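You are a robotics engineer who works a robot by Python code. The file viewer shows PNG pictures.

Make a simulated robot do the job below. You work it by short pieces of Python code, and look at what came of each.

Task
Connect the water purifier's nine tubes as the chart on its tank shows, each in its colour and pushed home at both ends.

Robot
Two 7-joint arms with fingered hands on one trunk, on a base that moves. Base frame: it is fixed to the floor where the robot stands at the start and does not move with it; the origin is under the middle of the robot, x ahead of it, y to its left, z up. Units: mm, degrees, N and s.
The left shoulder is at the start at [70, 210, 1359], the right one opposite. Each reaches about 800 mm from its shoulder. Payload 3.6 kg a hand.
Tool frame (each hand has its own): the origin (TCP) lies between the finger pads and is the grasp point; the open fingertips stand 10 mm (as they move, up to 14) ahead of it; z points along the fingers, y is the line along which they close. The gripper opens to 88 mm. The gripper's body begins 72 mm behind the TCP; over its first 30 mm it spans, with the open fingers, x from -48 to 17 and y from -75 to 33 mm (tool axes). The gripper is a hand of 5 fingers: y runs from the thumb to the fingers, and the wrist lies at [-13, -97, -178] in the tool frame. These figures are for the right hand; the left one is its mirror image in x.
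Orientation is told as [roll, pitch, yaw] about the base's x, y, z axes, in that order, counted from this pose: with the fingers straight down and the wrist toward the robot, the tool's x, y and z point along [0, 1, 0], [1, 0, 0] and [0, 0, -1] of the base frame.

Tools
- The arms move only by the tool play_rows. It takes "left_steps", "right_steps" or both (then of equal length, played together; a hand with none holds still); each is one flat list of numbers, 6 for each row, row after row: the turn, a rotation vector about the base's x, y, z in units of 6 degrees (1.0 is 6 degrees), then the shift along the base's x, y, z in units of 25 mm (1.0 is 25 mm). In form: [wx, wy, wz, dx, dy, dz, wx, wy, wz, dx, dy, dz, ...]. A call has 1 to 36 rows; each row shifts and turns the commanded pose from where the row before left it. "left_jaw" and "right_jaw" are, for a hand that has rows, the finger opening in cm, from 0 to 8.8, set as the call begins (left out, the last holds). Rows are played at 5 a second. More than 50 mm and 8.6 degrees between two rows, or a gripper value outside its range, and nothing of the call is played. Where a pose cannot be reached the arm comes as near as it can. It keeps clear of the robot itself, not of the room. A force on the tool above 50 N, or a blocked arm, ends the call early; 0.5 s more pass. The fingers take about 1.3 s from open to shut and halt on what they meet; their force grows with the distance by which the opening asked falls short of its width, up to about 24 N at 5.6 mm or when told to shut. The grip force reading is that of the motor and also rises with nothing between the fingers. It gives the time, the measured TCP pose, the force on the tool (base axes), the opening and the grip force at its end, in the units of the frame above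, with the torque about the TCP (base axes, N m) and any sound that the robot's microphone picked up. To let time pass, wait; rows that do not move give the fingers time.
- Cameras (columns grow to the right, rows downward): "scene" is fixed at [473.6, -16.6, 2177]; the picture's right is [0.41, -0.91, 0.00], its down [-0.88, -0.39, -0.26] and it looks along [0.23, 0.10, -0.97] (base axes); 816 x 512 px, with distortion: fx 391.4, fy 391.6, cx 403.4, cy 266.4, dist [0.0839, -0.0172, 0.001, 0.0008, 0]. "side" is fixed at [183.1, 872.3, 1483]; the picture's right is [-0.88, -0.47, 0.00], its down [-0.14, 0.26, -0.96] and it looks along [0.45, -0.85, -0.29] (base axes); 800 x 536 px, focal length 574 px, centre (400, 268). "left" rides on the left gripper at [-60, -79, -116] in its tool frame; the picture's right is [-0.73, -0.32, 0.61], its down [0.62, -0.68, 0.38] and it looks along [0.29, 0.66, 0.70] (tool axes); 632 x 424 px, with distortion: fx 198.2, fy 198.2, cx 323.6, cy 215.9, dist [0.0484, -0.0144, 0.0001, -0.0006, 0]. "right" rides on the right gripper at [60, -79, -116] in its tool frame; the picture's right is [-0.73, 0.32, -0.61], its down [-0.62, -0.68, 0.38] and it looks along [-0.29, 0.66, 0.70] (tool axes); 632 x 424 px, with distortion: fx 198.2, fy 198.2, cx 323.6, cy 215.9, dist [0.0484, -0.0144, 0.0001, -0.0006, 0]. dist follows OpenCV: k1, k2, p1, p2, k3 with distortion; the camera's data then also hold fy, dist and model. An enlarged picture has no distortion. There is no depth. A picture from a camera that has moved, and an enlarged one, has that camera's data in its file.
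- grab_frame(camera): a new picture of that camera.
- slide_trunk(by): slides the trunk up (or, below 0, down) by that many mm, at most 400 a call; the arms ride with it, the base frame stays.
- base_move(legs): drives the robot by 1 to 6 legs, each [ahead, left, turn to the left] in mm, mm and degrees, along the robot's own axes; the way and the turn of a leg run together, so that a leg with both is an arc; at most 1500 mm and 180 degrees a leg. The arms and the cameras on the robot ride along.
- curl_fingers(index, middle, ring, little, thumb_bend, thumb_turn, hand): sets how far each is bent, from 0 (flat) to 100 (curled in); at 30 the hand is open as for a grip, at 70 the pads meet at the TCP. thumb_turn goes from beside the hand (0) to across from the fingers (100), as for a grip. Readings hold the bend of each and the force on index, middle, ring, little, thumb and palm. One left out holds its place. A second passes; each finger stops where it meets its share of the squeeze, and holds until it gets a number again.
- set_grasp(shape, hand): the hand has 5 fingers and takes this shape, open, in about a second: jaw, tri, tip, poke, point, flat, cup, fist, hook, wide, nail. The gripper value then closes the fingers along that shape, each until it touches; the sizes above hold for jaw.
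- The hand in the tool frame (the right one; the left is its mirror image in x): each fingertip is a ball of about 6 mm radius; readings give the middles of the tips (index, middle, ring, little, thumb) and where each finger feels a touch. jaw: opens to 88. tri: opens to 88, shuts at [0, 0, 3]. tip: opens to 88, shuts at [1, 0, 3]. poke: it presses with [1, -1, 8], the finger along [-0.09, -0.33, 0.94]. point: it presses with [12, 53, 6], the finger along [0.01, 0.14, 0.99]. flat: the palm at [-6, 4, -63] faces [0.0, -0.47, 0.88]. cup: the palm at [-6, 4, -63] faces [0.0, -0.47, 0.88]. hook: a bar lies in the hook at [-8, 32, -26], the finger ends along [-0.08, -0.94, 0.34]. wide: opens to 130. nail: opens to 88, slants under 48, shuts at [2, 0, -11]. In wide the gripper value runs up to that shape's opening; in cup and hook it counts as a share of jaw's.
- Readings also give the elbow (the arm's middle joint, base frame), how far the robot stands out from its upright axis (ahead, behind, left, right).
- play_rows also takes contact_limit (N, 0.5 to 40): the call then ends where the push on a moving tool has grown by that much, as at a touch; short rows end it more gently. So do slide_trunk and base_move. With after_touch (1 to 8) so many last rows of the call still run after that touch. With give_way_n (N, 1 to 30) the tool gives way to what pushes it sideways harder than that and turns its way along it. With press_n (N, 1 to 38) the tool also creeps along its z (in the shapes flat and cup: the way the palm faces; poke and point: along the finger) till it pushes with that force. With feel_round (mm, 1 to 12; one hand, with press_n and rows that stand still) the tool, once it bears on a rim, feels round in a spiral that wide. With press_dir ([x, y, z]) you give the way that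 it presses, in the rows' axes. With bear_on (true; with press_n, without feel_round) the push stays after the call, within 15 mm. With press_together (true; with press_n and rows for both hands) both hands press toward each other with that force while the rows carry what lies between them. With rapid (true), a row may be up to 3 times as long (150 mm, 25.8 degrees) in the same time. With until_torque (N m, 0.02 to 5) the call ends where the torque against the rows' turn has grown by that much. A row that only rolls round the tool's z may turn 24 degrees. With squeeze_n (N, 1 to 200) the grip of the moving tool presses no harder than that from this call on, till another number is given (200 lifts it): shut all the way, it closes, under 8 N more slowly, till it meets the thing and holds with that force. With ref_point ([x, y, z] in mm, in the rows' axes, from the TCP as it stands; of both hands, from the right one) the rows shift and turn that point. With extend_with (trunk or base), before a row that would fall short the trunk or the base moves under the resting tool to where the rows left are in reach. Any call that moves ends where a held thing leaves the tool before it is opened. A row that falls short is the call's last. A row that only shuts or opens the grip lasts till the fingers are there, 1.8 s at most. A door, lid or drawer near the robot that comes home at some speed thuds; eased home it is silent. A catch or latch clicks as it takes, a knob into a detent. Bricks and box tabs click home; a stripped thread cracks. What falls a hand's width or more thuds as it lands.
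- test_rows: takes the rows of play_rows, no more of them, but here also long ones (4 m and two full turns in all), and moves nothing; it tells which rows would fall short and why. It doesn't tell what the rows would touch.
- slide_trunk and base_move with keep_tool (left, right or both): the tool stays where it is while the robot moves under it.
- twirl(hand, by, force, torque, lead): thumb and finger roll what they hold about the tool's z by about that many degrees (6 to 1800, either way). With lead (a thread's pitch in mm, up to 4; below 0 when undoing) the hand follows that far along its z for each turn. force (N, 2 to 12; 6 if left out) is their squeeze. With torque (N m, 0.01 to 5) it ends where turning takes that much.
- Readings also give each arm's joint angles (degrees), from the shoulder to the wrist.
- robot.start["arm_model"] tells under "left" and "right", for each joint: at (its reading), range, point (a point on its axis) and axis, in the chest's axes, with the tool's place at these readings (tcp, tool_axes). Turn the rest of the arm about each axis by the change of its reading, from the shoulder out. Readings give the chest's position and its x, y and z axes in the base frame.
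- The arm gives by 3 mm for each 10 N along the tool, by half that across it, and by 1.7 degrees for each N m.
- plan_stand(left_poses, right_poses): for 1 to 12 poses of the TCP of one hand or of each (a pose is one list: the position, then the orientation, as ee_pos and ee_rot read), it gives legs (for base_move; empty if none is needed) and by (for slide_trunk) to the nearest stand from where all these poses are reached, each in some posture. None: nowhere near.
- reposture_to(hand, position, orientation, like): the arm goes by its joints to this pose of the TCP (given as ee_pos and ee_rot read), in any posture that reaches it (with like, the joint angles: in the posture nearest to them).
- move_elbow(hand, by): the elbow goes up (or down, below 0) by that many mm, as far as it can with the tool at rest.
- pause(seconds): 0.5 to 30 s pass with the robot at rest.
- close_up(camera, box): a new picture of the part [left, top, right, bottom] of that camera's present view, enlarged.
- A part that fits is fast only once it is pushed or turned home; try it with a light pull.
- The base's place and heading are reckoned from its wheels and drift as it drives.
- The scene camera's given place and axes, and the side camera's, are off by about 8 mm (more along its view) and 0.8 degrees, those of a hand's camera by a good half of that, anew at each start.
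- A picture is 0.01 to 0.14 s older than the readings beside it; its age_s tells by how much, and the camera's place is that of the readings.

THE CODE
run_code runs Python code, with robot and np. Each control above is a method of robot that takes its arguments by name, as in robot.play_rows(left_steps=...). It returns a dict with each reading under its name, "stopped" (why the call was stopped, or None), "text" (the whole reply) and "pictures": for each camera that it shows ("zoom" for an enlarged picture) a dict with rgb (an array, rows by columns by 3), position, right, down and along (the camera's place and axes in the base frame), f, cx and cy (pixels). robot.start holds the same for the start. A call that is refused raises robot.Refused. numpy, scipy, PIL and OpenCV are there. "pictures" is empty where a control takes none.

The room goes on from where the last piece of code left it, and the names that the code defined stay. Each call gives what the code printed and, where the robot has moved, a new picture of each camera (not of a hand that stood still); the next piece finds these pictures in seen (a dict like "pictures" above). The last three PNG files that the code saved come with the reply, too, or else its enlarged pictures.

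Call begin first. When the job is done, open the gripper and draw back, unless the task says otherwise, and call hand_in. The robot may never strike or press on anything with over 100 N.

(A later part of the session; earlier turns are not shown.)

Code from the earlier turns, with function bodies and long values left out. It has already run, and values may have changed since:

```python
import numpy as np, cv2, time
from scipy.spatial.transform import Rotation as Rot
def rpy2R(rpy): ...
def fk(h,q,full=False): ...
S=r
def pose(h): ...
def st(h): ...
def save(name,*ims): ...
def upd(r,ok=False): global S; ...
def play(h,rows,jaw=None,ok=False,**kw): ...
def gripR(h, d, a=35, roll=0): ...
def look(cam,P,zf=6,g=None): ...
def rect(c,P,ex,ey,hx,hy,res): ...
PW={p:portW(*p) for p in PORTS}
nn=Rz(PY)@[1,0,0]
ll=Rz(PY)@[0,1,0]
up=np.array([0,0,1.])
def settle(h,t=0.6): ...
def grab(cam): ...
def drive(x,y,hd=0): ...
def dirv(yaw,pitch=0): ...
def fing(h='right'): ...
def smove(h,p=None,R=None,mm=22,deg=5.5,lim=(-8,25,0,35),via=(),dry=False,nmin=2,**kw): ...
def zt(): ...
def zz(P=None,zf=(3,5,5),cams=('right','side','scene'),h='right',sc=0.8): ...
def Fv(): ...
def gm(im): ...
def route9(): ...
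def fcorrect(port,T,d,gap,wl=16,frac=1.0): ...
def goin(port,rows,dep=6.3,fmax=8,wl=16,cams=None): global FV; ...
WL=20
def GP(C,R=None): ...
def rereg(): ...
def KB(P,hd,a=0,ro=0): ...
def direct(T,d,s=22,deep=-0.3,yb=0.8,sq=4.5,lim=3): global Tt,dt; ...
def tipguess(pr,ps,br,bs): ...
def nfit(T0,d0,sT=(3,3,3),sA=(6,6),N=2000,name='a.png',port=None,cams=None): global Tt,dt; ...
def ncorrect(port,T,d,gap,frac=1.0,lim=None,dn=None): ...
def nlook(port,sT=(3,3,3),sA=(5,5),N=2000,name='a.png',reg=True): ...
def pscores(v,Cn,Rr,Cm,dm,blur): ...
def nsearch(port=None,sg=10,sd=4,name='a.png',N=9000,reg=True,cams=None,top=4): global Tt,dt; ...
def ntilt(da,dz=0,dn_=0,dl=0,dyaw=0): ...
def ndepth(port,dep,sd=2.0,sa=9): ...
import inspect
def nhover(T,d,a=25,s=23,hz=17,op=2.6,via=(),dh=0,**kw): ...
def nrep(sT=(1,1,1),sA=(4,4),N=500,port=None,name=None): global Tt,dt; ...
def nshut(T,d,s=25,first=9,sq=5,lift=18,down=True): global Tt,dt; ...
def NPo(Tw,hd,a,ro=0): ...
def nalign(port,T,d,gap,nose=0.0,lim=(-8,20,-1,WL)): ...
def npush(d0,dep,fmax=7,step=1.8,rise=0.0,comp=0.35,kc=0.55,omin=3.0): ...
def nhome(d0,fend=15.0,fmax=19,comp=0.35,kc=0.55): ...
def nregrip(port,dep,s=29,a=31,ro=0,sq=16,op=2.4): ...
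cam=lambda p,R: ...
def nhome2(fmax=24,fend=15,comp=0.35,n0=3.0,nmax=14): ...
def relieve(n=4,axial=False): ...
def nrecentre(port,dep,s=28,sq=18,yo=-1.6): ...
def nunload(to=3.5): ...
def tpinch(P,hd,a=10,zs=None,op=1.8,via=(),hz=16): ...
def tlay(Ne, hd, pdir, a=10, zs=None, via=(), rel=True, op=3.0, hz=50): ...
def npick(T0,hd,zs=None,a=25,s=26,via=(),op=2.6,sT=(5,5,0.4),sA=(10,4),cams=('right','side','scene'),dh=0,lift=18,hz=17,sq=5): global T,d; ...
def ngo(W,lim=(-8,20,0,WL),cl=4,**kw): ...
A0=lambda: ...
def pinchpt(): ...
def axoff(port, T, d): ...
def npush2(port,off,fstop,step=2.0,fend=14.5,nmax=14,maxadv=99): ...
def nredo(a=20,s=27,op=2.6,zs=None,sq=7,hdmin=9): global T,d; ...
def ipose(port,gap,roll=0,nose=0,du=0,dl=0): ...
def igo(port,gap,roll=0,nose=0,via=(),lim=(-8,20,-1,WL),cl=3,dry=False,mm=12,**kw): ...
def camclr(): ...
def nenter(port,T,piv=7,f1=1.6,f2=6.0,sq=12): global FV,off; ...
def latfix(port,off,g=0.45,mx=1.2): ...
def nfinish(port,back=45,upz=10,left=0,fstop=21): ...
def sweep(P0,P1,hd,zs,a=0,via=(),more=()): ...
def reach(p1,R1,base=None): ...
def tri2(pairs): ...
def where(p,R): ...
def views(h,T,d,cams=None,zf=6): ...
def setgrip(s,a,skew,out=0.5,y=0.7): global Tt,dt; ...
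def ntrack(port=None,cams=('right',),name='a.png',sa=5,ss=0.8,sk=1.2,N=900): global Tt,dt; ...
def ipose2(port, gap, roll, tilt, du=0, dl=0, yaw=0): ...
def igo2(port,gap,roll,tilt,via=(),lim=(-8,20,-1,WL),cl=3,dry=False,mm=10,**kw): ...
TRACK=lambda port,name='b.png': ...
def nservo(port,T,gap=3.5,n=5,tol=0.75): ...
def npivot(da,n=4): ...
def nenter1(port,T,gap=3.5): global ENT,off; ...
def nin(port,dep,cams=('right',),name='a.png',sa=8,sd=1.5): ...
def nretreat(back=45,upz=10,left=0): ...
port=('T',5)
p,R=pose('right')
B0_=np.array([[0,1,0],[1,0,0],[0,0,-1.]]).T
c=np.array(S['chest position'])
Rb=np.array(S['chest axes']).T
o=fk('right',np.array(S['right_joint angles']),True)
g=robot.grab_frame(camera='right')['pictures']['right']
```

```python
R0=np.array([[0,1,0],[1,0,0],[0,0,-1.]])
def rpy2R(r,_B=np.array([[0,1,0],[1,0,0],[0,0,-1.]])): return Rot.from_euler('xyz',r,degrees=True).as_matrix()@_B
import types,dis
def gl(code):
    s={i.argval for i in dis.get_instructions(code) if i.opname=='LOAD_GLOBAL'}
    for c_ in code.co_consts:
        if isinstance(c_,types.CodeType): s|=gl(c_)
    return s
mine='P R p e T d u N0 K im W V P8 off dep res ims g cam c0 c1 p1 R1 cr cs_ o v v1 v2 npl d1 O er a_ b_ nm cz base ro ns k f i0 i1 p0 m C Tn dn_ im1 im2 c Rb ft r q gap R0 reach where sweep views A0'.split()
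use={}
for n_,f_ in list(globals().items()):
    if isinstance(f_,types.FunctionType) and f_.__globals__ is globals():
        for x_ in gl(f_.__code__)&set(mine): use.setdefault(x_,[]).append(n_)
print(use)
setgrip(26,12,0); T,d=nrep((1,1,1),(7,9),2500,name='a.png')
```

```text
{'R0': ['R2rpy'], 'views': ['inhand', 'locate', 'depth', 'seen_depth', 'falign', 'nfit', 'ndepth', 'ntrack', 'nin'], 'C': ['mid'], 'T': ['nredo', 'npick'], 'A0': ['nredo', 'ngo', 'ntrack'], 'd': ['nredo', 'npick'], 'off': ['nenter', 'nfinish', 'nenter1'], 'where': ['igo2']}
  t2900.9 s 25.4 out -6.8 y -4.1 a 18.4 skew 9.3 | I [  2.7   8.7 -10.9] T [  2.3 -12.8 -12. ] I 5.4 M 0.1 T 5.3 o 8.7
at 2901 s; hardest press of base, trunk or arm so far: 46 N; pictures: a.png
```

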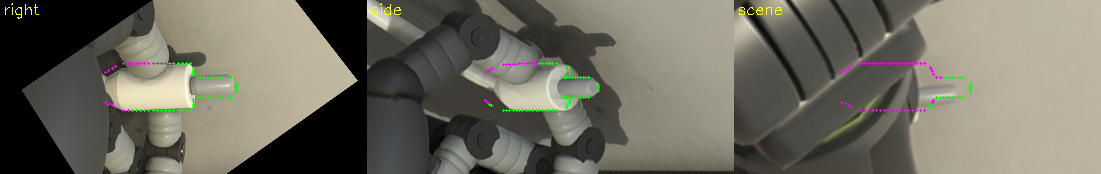

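```python
setgrip(26,12,0); T,d=ntrack(None,name=None,sa=7,sk=2)
ngo([(825,250,1040,95,16),(770,225,1065,88,18),(725,170,1100,75,20)]); drive(222,337,-0.3)
ngo([(725,50,1160,42,22),(800,-12,1205,15,24),(*(PW[port]-nn*45+up*4),12.4,24)],dry=True)
ngo([(725,50,1160,42,22),(800,-12,1205,15,24),(*(PW[port]-nn*45+up*4),12.4,24)]); rereg(); T,d=ntrack(port,name='b.png',sa=7,sk=2); T,d=nrep((1,1,1),(5,5),1200,port=port,name='a.png'); st('right')
```

```text
s 24.8 a 10.9 skew 0.8 I 5.4 M 0.1 T 5.3 o 8.7
base [226.6, 338.6, -0.8]
rows 19 clear [101.83 161.8   61.08  86.56] margin 1 [  96.1    40.36 -112.69   75.62   54.2   -72.22  132.32] [ 539.06  -53.84 1415.04] every row is in reach
reloc: too few holes 1
reloc [('T5', 0.93)] change [-2.55 -0.72 -0.95 -0.01] rms 0.00
  s 21.9 a 8.0 skew 0.7 I 6.6 M 0.0 T 6.7 o 8.6 | gap 43.6 left -0.48 up 6.39 nose left -0.3 up 16.0
  t2924.5 s 21.7 out -0.6 y 3.2 a -14.9 skew -1.1 | I [  3.3   8.4 -10.6] T [  2.3 -12.8 -12. ] I 6.6 M 0.0 T 6.7 o 8.6
     gap 48.0 left -1.85 up 14.53 nose left 1.4 up 38.9
right t 2924.5 p [895.3, -4.7, 1179.1] rot [24.0, 0.0, -77.4] F [-0.9, 0.8, -0.5] M [0.0, 0.01, -0.01] open 8.6 grip 7.0 
   q [98.7, 40.1, -116.9, 76.2, 56.1, -70.5, 133.6] elbow [540.7, -52.3, 1430.9]
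at 2927 s; hardest press of base, trunk or arm so far: 46 N; pictures: scene, right, left, side, b.png, a.png
```

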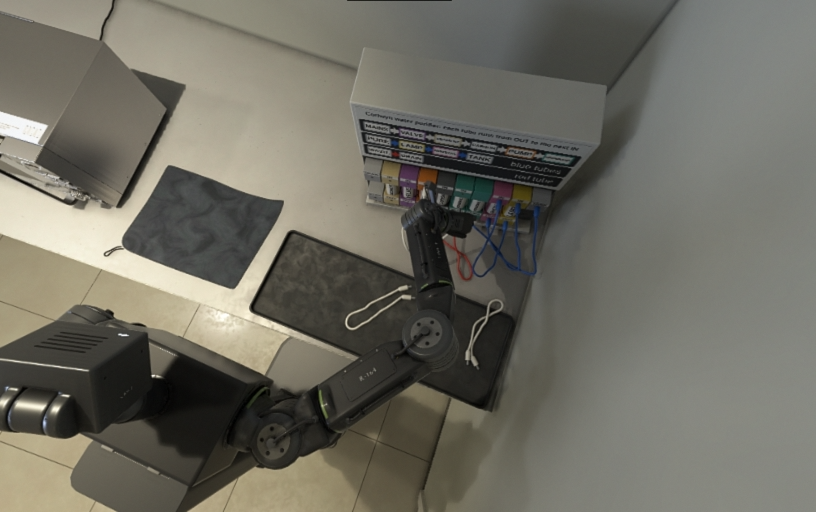

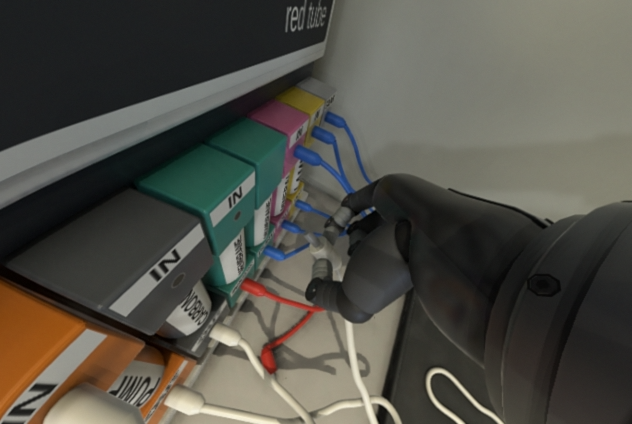

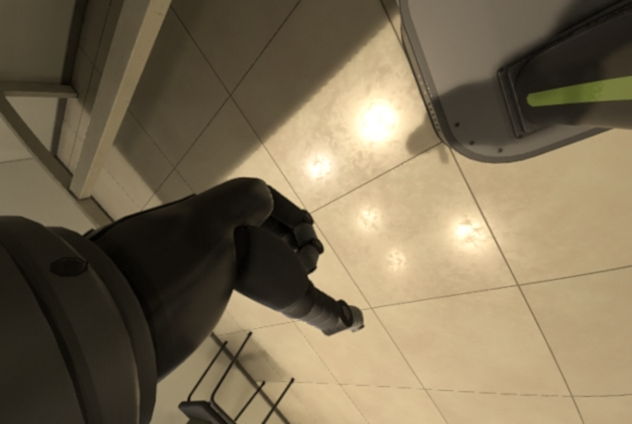

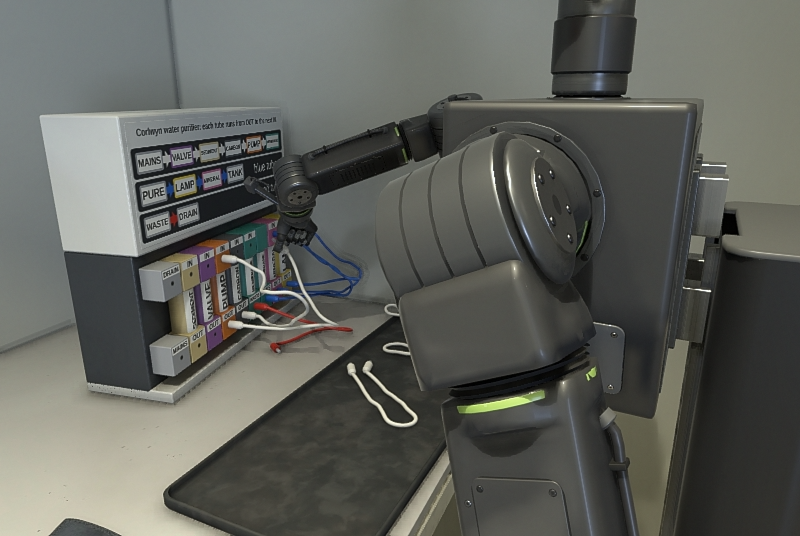

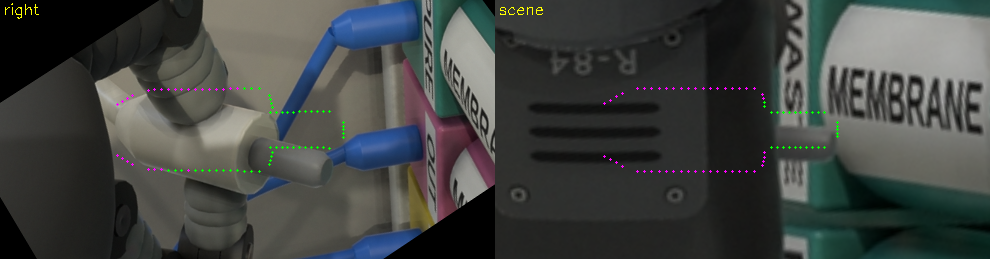

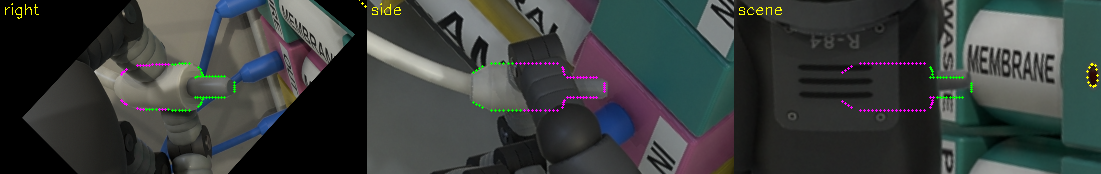

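```python
setgrip(23,-22,0); T,d=ntrack(port,name=None,sa=8,sk=3,ss=1.5,N=2500); T,d=nrep((0.7,0.7,0.7),(3,3),800,port=port,name='a.png'); print([x for x in S.get('right_touch',[]) if x])
ctr=PW['T',5]-up*10
ims=[rect(look(c,ctr,z),ctr,-ll,-up,75,50,0.25) for c,z in (('right',2.0),('side',6))]
for im in ims:
    for dz in range(-40,41,10): cv2.putText(im,str(dz),(0,int((50-(dz+10))/0.25)+4),0,0.4,(255,255,0)); cv2.line(im,(25,int((50-(dz+10))/0.25)),(600,int((50-(dz+10))/0.25)),(0,255,0) if dz==-20 else (0,90,0),1)
save('b.png',*ims)
```

```text
s 23.6 a -31.2 skew 1.1 I 6.6 M 0.0 T 6.7 o 8.6 | gap 52.0 left -1.47 up 20.26 nose left -0.8 up 55.2
  t2924.5 s 22.9 out -0.6 y 2.6 a -31.9 skew 0.5 | I [  3.3   8.4 -10.6] T [  2.3 -12.8 -12. ] I 6.6 M 0.0 T 6.7 o 8.6
     gap 52.3 left -1.92 up 19.74 nose left -0.3 up 55.9
[[4.3, 5.1, -11.3], [1.8, -9.2, -11.3]]
at 2935 s; hardest press of base, trunk or arm so far: 46 N; pictures: a.png, b.png
```

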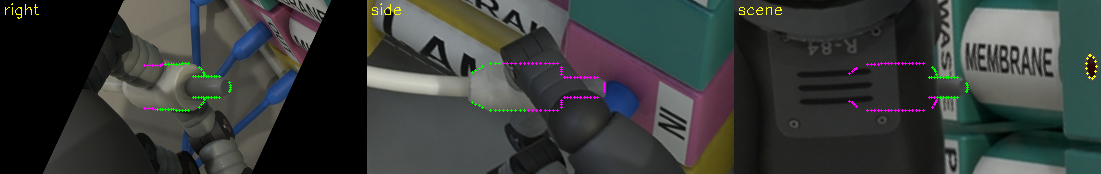

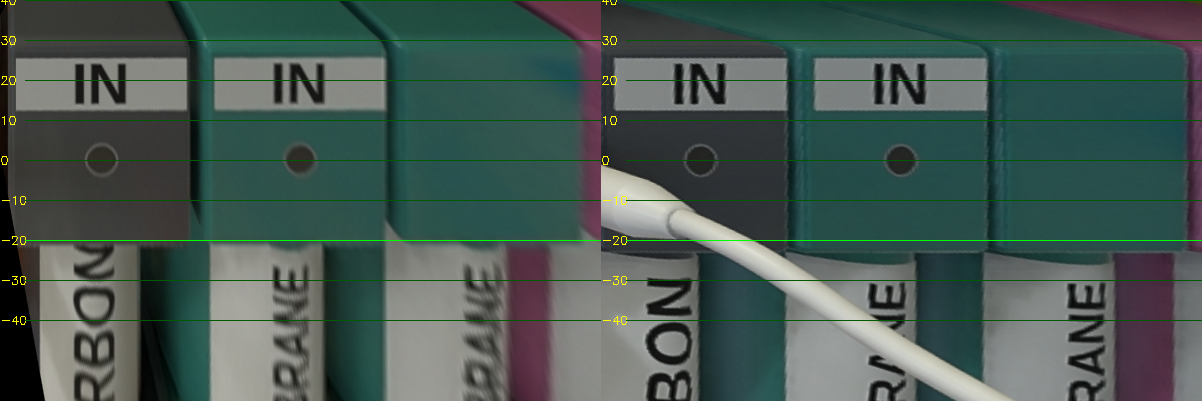

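```python
def pgo(n,l,z,R=None,via=(),cl=3,mm=8,ref=None):
    p,Rc=pose('right'); R=Rc if R is None else R; ft=np.array(S['right_fingertips']); M=(ft[0]+ft[4])/2; ref=PW[port] if ref is None else ref
    f_=lambda n,l,z: ref+nn*n+ll*l+up*z-R@M
    return smove('right',f_(n,l,z),R,via=[(f_(*w),R) for w in via],mm=mm,lim=(-8,20,-3,WL),contact_limit=cl,ok=True)
pgo(-24,-25,-47,via=[(-50,-20,-40)],mm=12); settle('right',1.0)
T,d=ntrack(port,name='a.png',sa=9,sk=2,ss=1,N=1500); e=pinchpt()-PW[port]; print(e@nn,e@ll,e[2],Fv(),camclr()); save('b.png',*zz(pinchpt(),zf=(2.5,6,6)))
```

```text
s 23.1 a -40.2 skew 1.3 I 6.6 M 0.1 T 6.8 o 7.5 | gap 14.0 left -27.83 up -25.98 nose left -1.1 up 64.2
-23.10051425861566 -24.655843574706935 -47.152641769006095 [-0.2   0.39 -0.51] 28.395726103535452
at 2941 s; hardest press of base, trunk or arm so far: 46 N; pictures: scene, right, side, a.png, b.png
```

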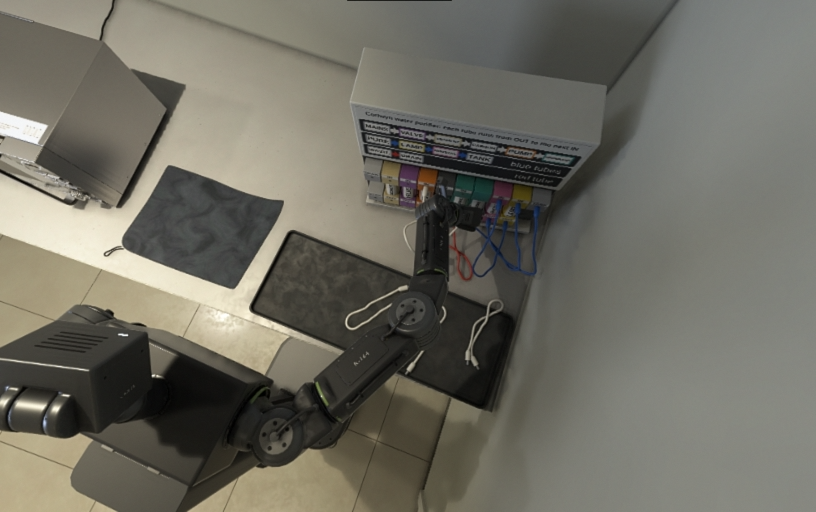

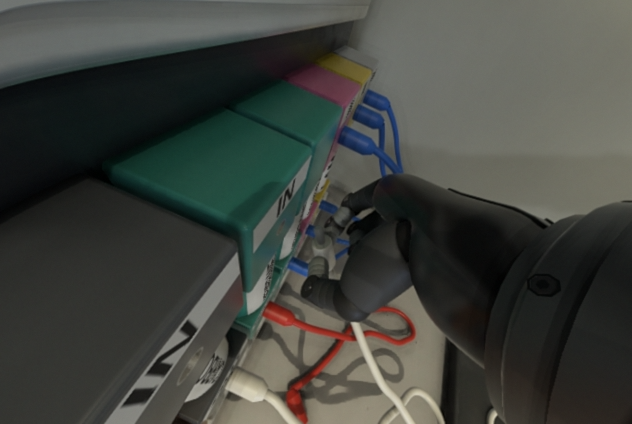

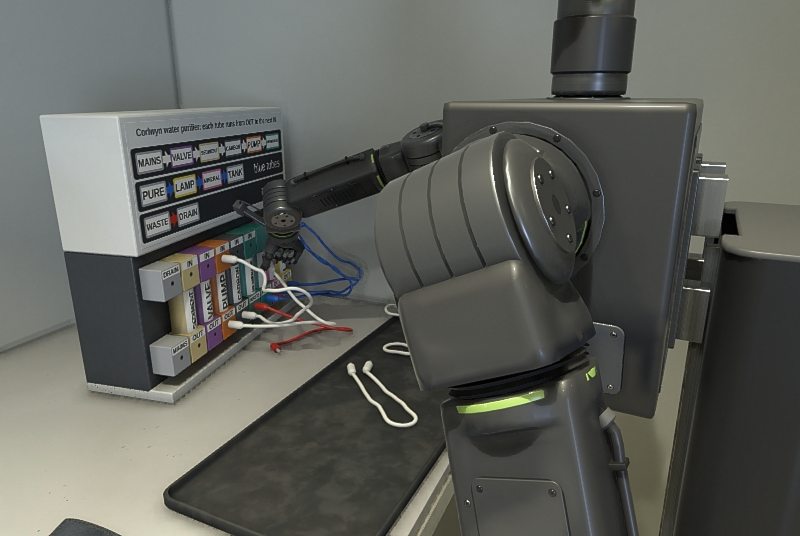

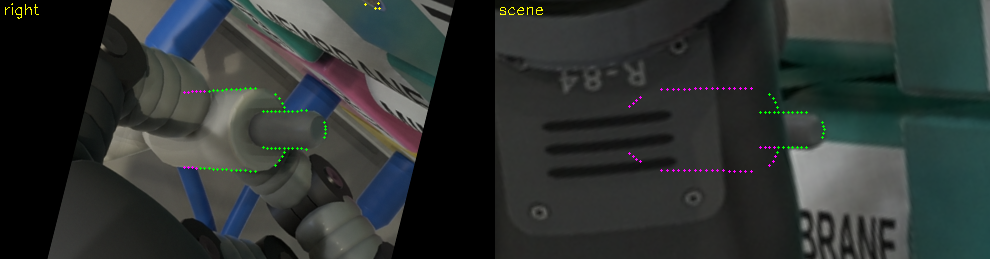

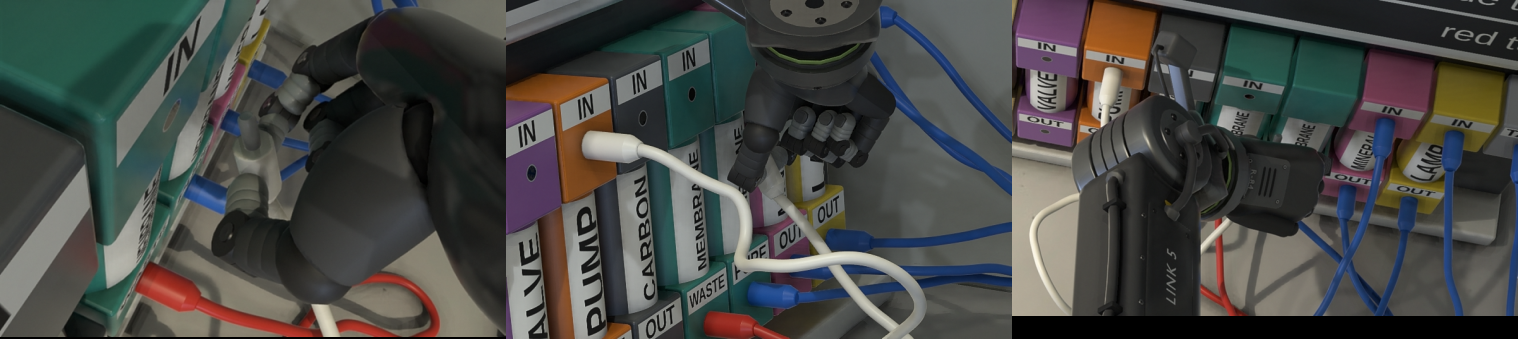

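```python
def PP(P,hd,a=24,ro=0):
    R=gripR('right',dirv(hd),a,ro); ft=np.array(S['right_fingertips']); return np.array(P,float)-R@((ft[0]+ft[4])/2),R
p,R=pose('right'); V=[(p-nn*60+up*20,R),PP([790,-15,1165],22),PP([735,10,1120],35),PP([745,0,1070],38),PP([795,8,1035],38,20)]
smove('right',*PP([803,10,1018],38,20),via=V,mm=16,contact_limit=4,ok=True); settle('right',0.5); save('b.png',*zz(pinchpt(),zf=(1.5,4,4))); fing(); st('right')
```

```text
tips [[5.4, 8.3, -10.4], [-8.9, -2.4, -48.9], [2.4, -13.4, -10.1]] touch [[4.2, 5.6, -9.5], [2.3, -8.4, -9.7]] f [7.4, 0.0, 0.0, 0.0, 7.3, 0.0] open 7.1 grip 7.1 t 2957.0
right t 2957.0 p [803.1, 6.9, 1007.8] rot [20.0, -0.3, -52.2] F [-0.2, -0.4, -0.4] M [-0.01, -0.02, -0.01] open 7.1 grip 7.1 
   q [79.5, 50.9, -118.7, 89.7, 28.7, -51.4, 135.7] elbow [496.8, -97.1, 1347.4]
at 2957 s; hardest press of base, trunk or arm so far: 46 N; pictures: scene, right, side, b.png
```

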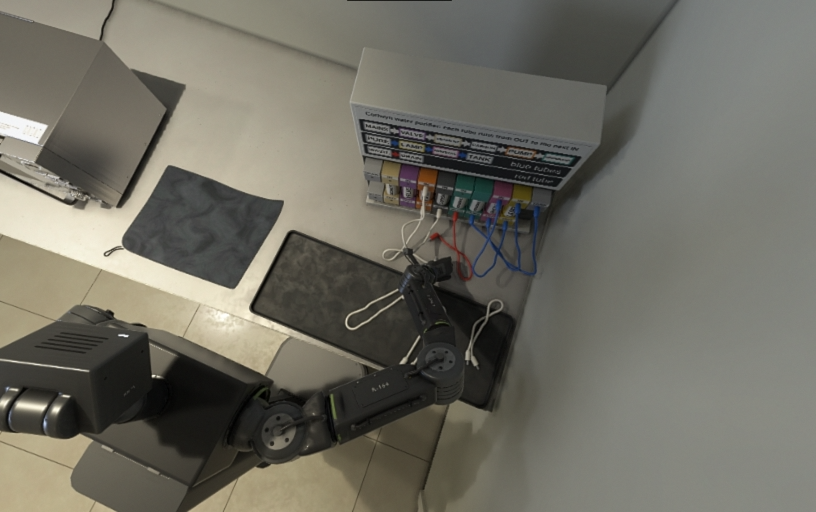

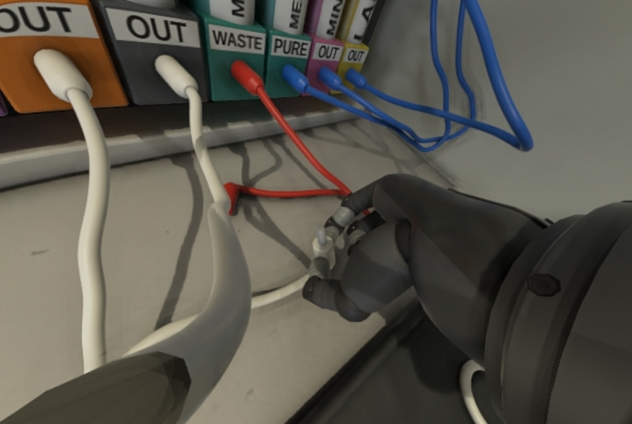

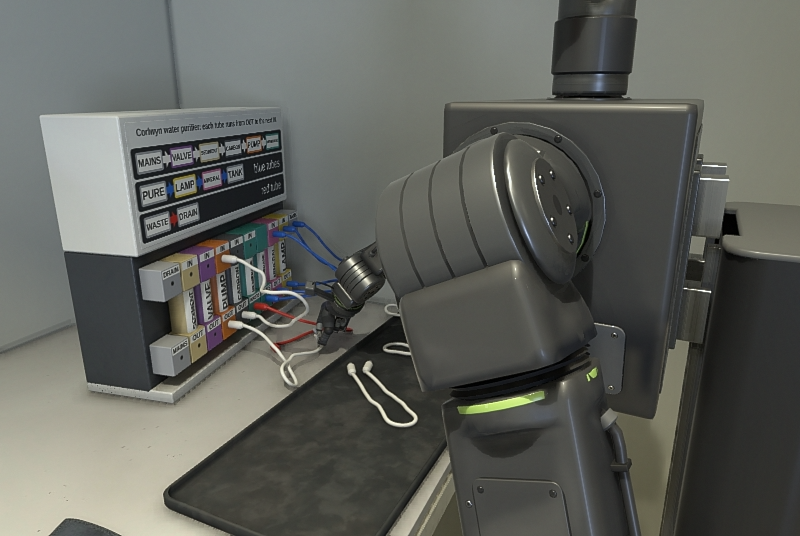

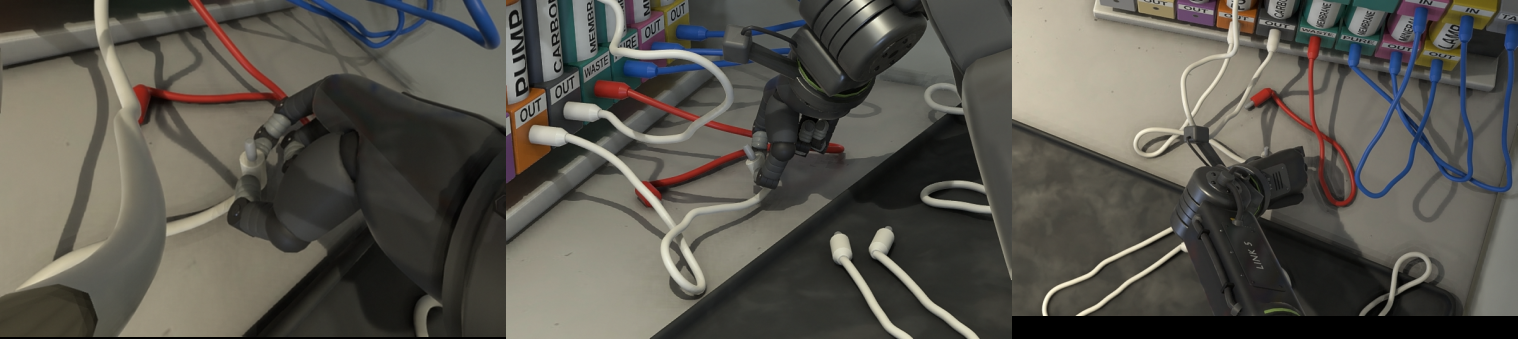

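```python
z0=zt(); smove('right',*PP([829,8,z0+15],20,24),via=[PP([812,9,z0+26],28,22),PP([820,8,z0+22],22,24)],mm=5,deg=3,contact_limit=3,ok=True)
u=dirv(20); play('right',[[0,0,0,*((u*0.7-up*1.3)/25)]]*8,contact_limit=2.5,ok=True); print(pinchpt()-[0,0,z0]); fing()
setgrip(23,18,0); T,d=ntrack(None,name=None,sa=10,sk=4,ss=1.5,N=2500); T,d=nrep((0.7,0.7,0.7),(4,4),800,name='a.png'); save('b.png',*zz(pinchpt(),zf=(2.5,6,6)))
```

```text
>> stopped in row 10 (right hand): the force on the tool changed by as much as was asked; the commanded pose now lies on the row's line, as far along as the tool got
  >> stopped in row 4 (right hand): the force on the tool changed by as much as was asked; the commanded pose now lies on the row's line, as far along as the tool got
[828.11   7.47  17.09]
  tips [[5.4, 8.3, -10.4], [-8.9, -2.4, -48.9], [4.2, -13.2, -11.6]] touch [[5.2, 5.3, -10.7], [2.7, -9.1, -10.7]] f [8.0, 0.1, 0.1, 0.0, 8.8, 0.1] open 7.8 grip 6.6 t 2961.3
  s 23.3 a -1.8 skew 0.9 I 8.0 M 0.1 T 8.8 o 7.8
  t2961.3 s 23.4 out 1.3 y -0.1 a 2.7 skew 0.4 | I [  5.4   8.3 -10.4] T [  4.2 -13.2 -11.6] I 8.0 M 0.1 T 8.8 o 7.8
at 2961 s; hardest press of base, trunk or arm so far: 46 N; pictures: scene, right, side, a.png, b.png
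```

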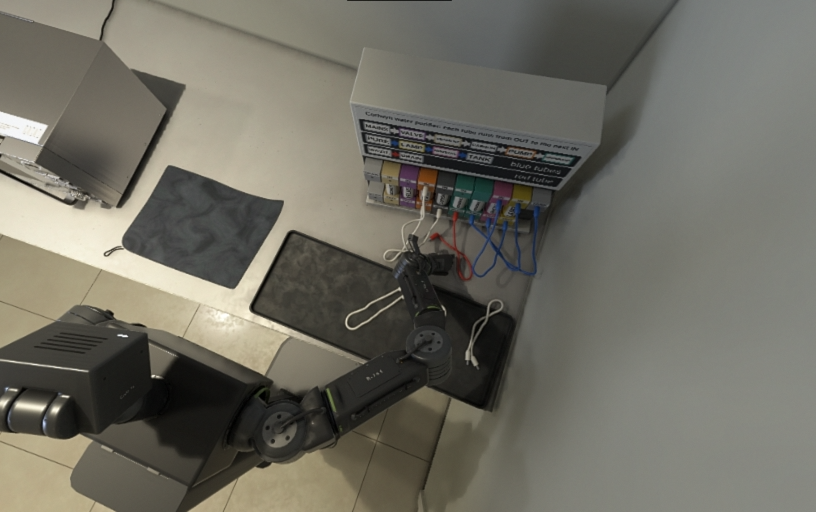

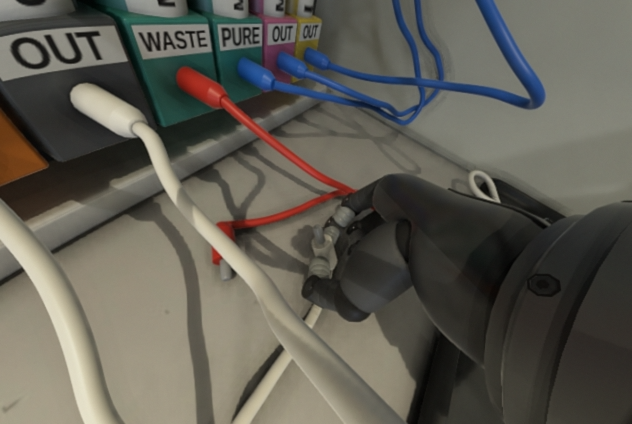

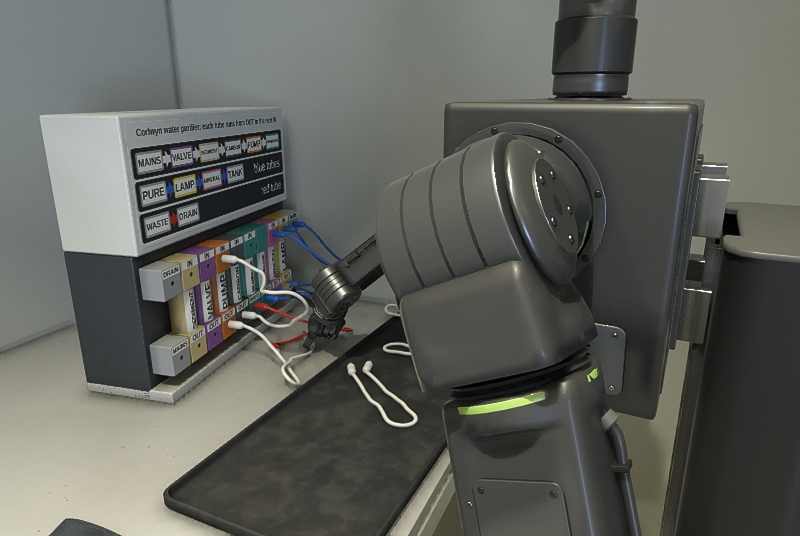

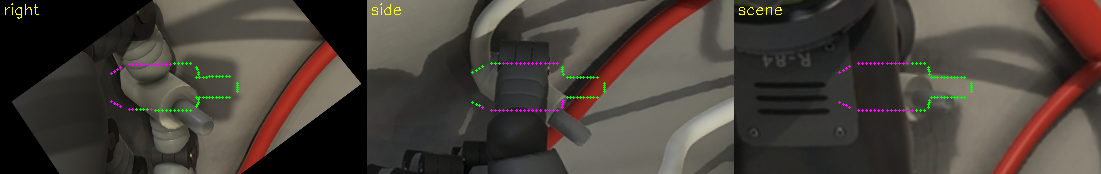

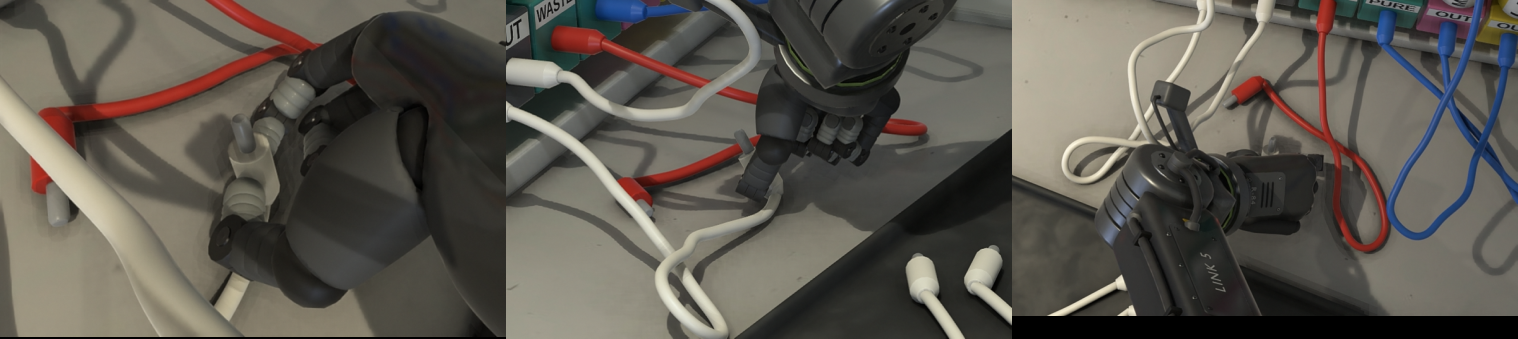

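```python
u=dirv(18); play('right',[[0,0,0,*((u*1.3-up*0.5)/25)]]*10+[[0]*6]*3,press_n=2.2,press_dir=[0,0,-1],ok=True); print(pinchpt()-[0,0,z0]); fing()
save('b.png',*zz(pinchpt(),zf=(2.5,6,6)))
```

```text
[842.22  11.94  13.83]
  tips [[5.4, 8.3, -10.4], [-8.9, -2.4, -48.9], [3.1, -13.7, -10.2]] touch [[5.3, 4.7, -9.9], [2.8, -8.4, -10.5]] f [8.1, 0.0, 0.0, 0.1, 7.9, 0.0] open 7.6 grip 6.9 t 2964.0
at 2965 s; hardest press of base, trunk or arm so far: 46 N; pictures: scene, right, side, b.png
```

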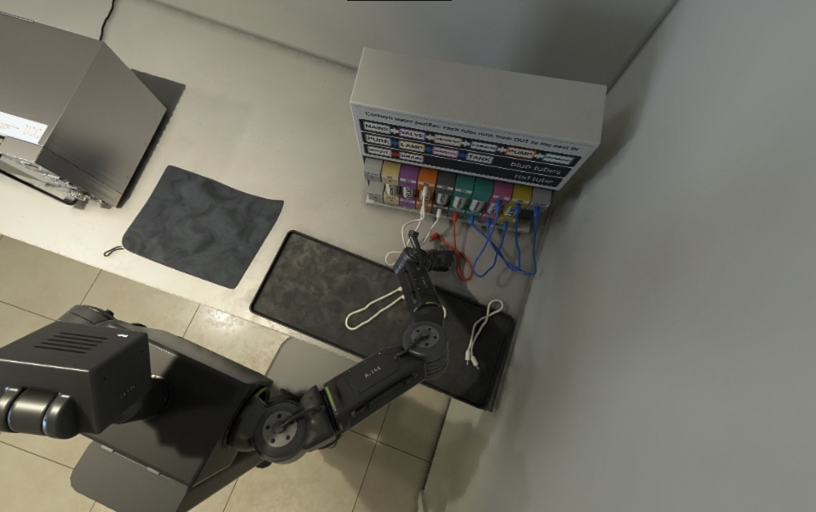

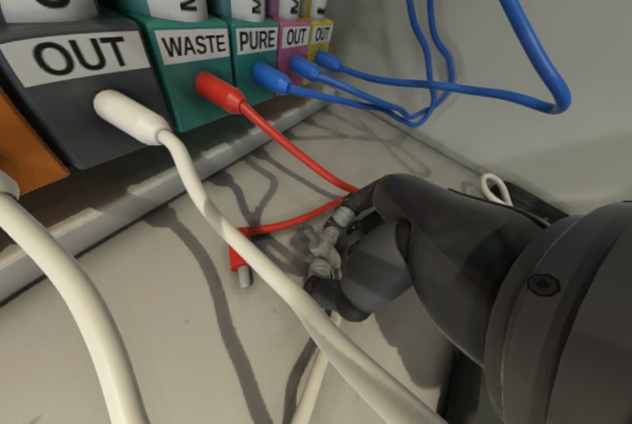

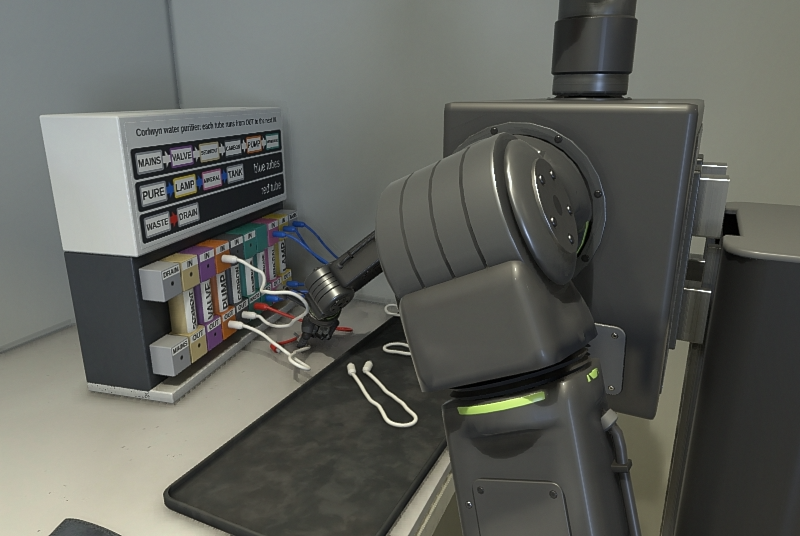

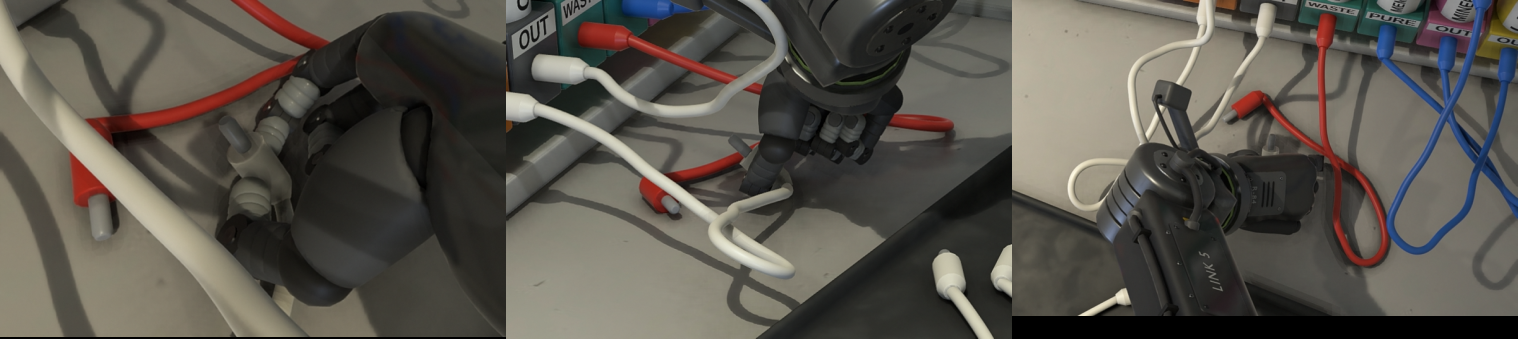

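```python
play('right',[[0,0,0,*((u*0.3-up*1.0)/25)]]*8,contact_limit=2.5,ok=True); print(pinchpt()-[0,0,z0]); fing()
play('right',[[0]*6]*4,press_n=2.5,press_dir=[0,0,-1],ok=True); print(pinchpt()-[0,0,z0]); im=zz(pinchpt(),zf=(2.5,6,6))
play('right',[[0]*6]*4,0,squeeze_n=16); fing(); play('right',[[0,0,0,0,0,7/25]]*3+[[0]*6]*3); fing()
setgrip(23,18,0); T,d=ntrack(None,name='a.png',sa=10,sk=3,ss=1.5,N=2500); save('b.png',*im); save('c.png',*zz(pinchpt(),zf=(2.5,6,6)))
```

```text
>> stopped in row 6 (right hand): the force on the tool changed by as much as was asked; the commanded pose now lies on the row's line, as far along as the tool got
[842.66  11.76  12.28]
  tips [[5.4, 8.3, -10.4], [-8.9, -2.4, -48.9], [4.2, -13.0, -10.5]] touch [[4.5, 5.5, -10.4], [3.7, -8.9, -10.6]] f [7.8, 0.1, 0.0, 0.0, 8.2, 0.0] open 7.6 grip 7.7 t 2967.6
[842.86  12.26  12.18]
  tips [[2.3, 8.6, -11.5], [-8.9, -2.4, -48.9], [2.4, -13.9, -11.4]] touch [[3.1, 3.9, -10.8], [3.1, -8.6, -12.0]] f [14.7, 0.1, 0.1, 0.0, 14.8, 0.0] open 7.6 grip 15.9 t 2969.5
  tips [[2.3, 8.6, -11.5], [-7.9, -1.7, -50.1], [2.4, -13.9, -11.4]] touch [[3.4, 4.9, -11.0], [3.0, -9.3, -11.7]] f [14.7, 0.1, 0.0, 0.0, 14.5, 0.0] open 7.5 grip 16.4 t 2970.8
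  s 23.0 a -17.7 skew 1.0 I 14.7 M 0.1 T 14.5 o 7.5
at 2971 s; hardest press of base, trunk or arm so far: 46 N; pictures: scene, right, side, a.png, b.png, c.png
```

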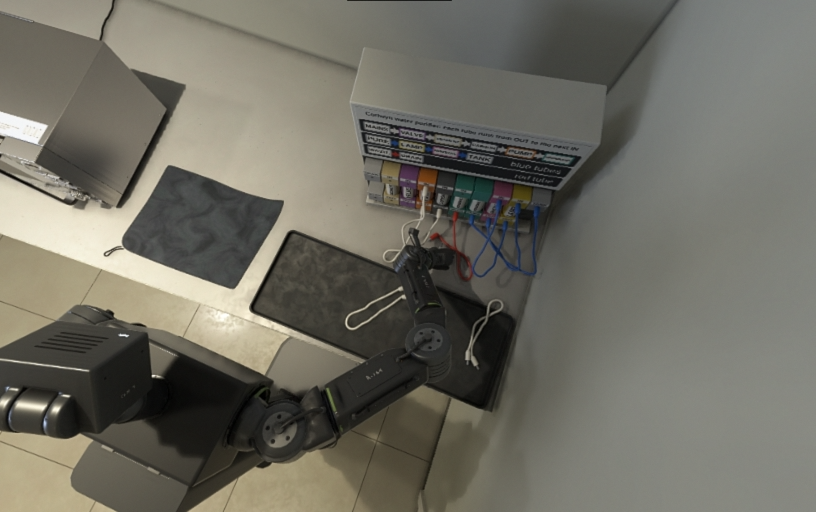

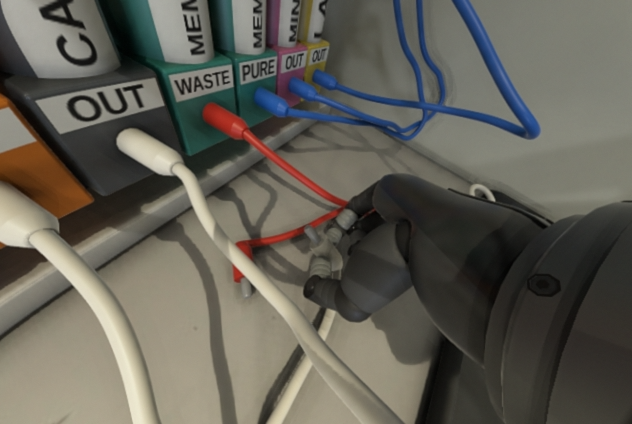

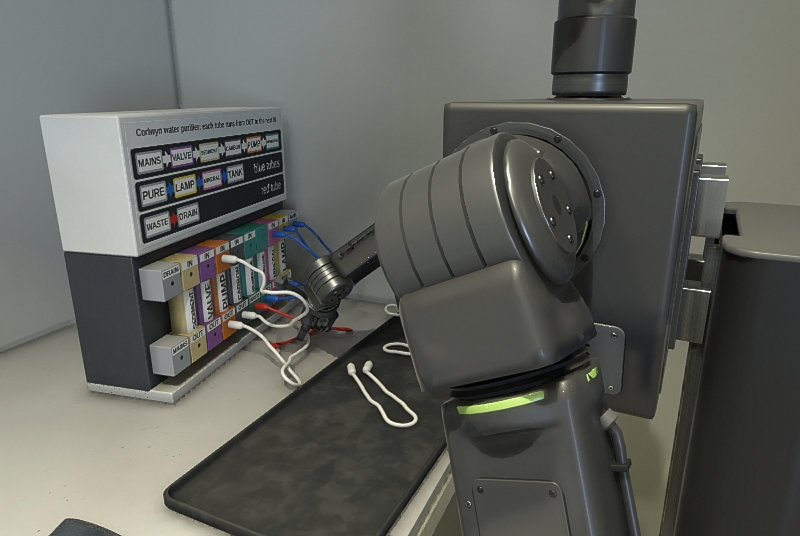

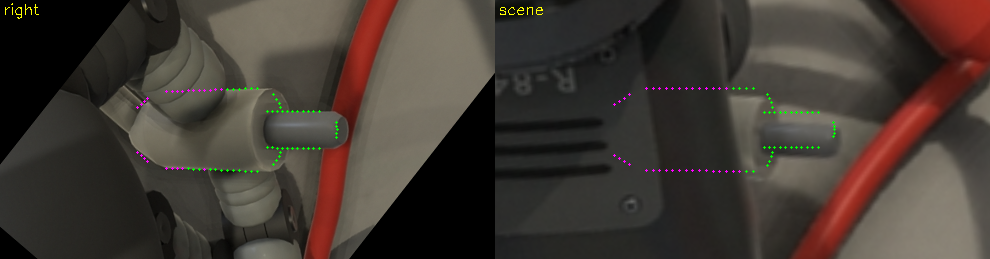

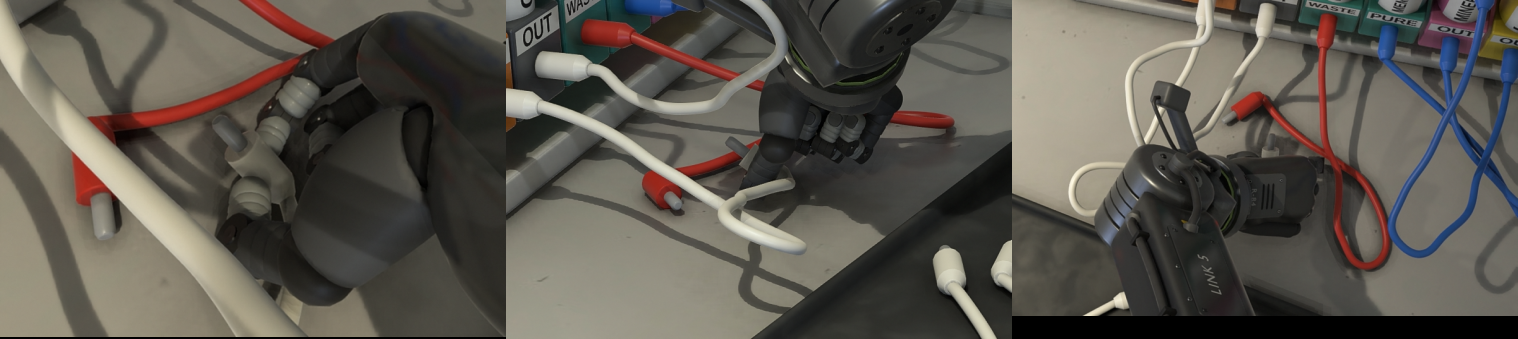

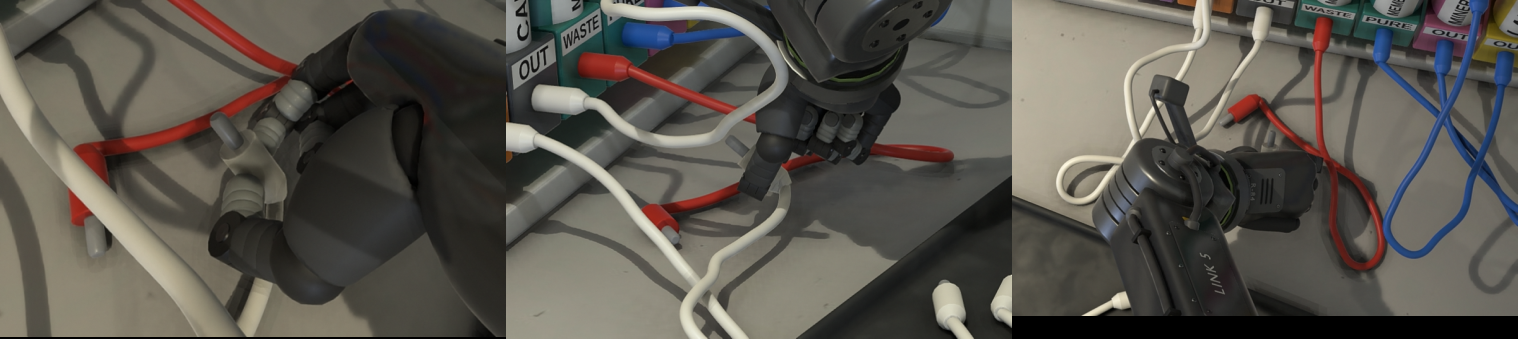

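```python
smove('right',*PP([808,18,z0+24],20,24),mm=8,contact_limit=3,ok=True); play('right',[[0]*6]*3,0,squeeze_n=5); fing()
play('right',[[0,0,0,*((u*0.6-up*1.5)/25)]]*13,contact_limit=4.5,ok=True); print(pinchpt()-[0,0,z0],S['right_wrist_force'],S['right_moment']); fing()
save('b.png',*zz(pinchpt(),zf=(2.5,6,6)))
```

```text
tips [[2.7, 7.4, -9.8], [-7.9, -1.7, -50.1], [1.5, -13.8, -10.9]] touch [[3.1, 5.1, -10.4], [2.1, -9.3, -10.4]] f [7.4, 0.1, 0.1, 0.0, 7.2, 0.1] open 7.3 grip 5.5 t 2974.2
  >> stopped in row 13 (right hand): the force on the tool changed by as much as was asked; the commanded pose now lies on the row's line, as far along as the tool got
[814.61  20.59  10.8 ] [0.3, 0.1, 1.3] [0.03, -0.01, 0.01]
  tips [[2.4, 8.4, -11.9], [-8.1, -2.6, -48.8], [2.4, -14.6, -12.1]] touch [[3.3, 5.3, -11.7], [1.8, -8.4, -12.5]] f [5.9, 0.0, 0.0, 0.0, 6.1, 0.0] open 8.6 grip 4.8 t 2977.6
at 2978 s; hardest press of base, trunk or arm so far: 46 N; pictures: scene, right, side, b.png
```

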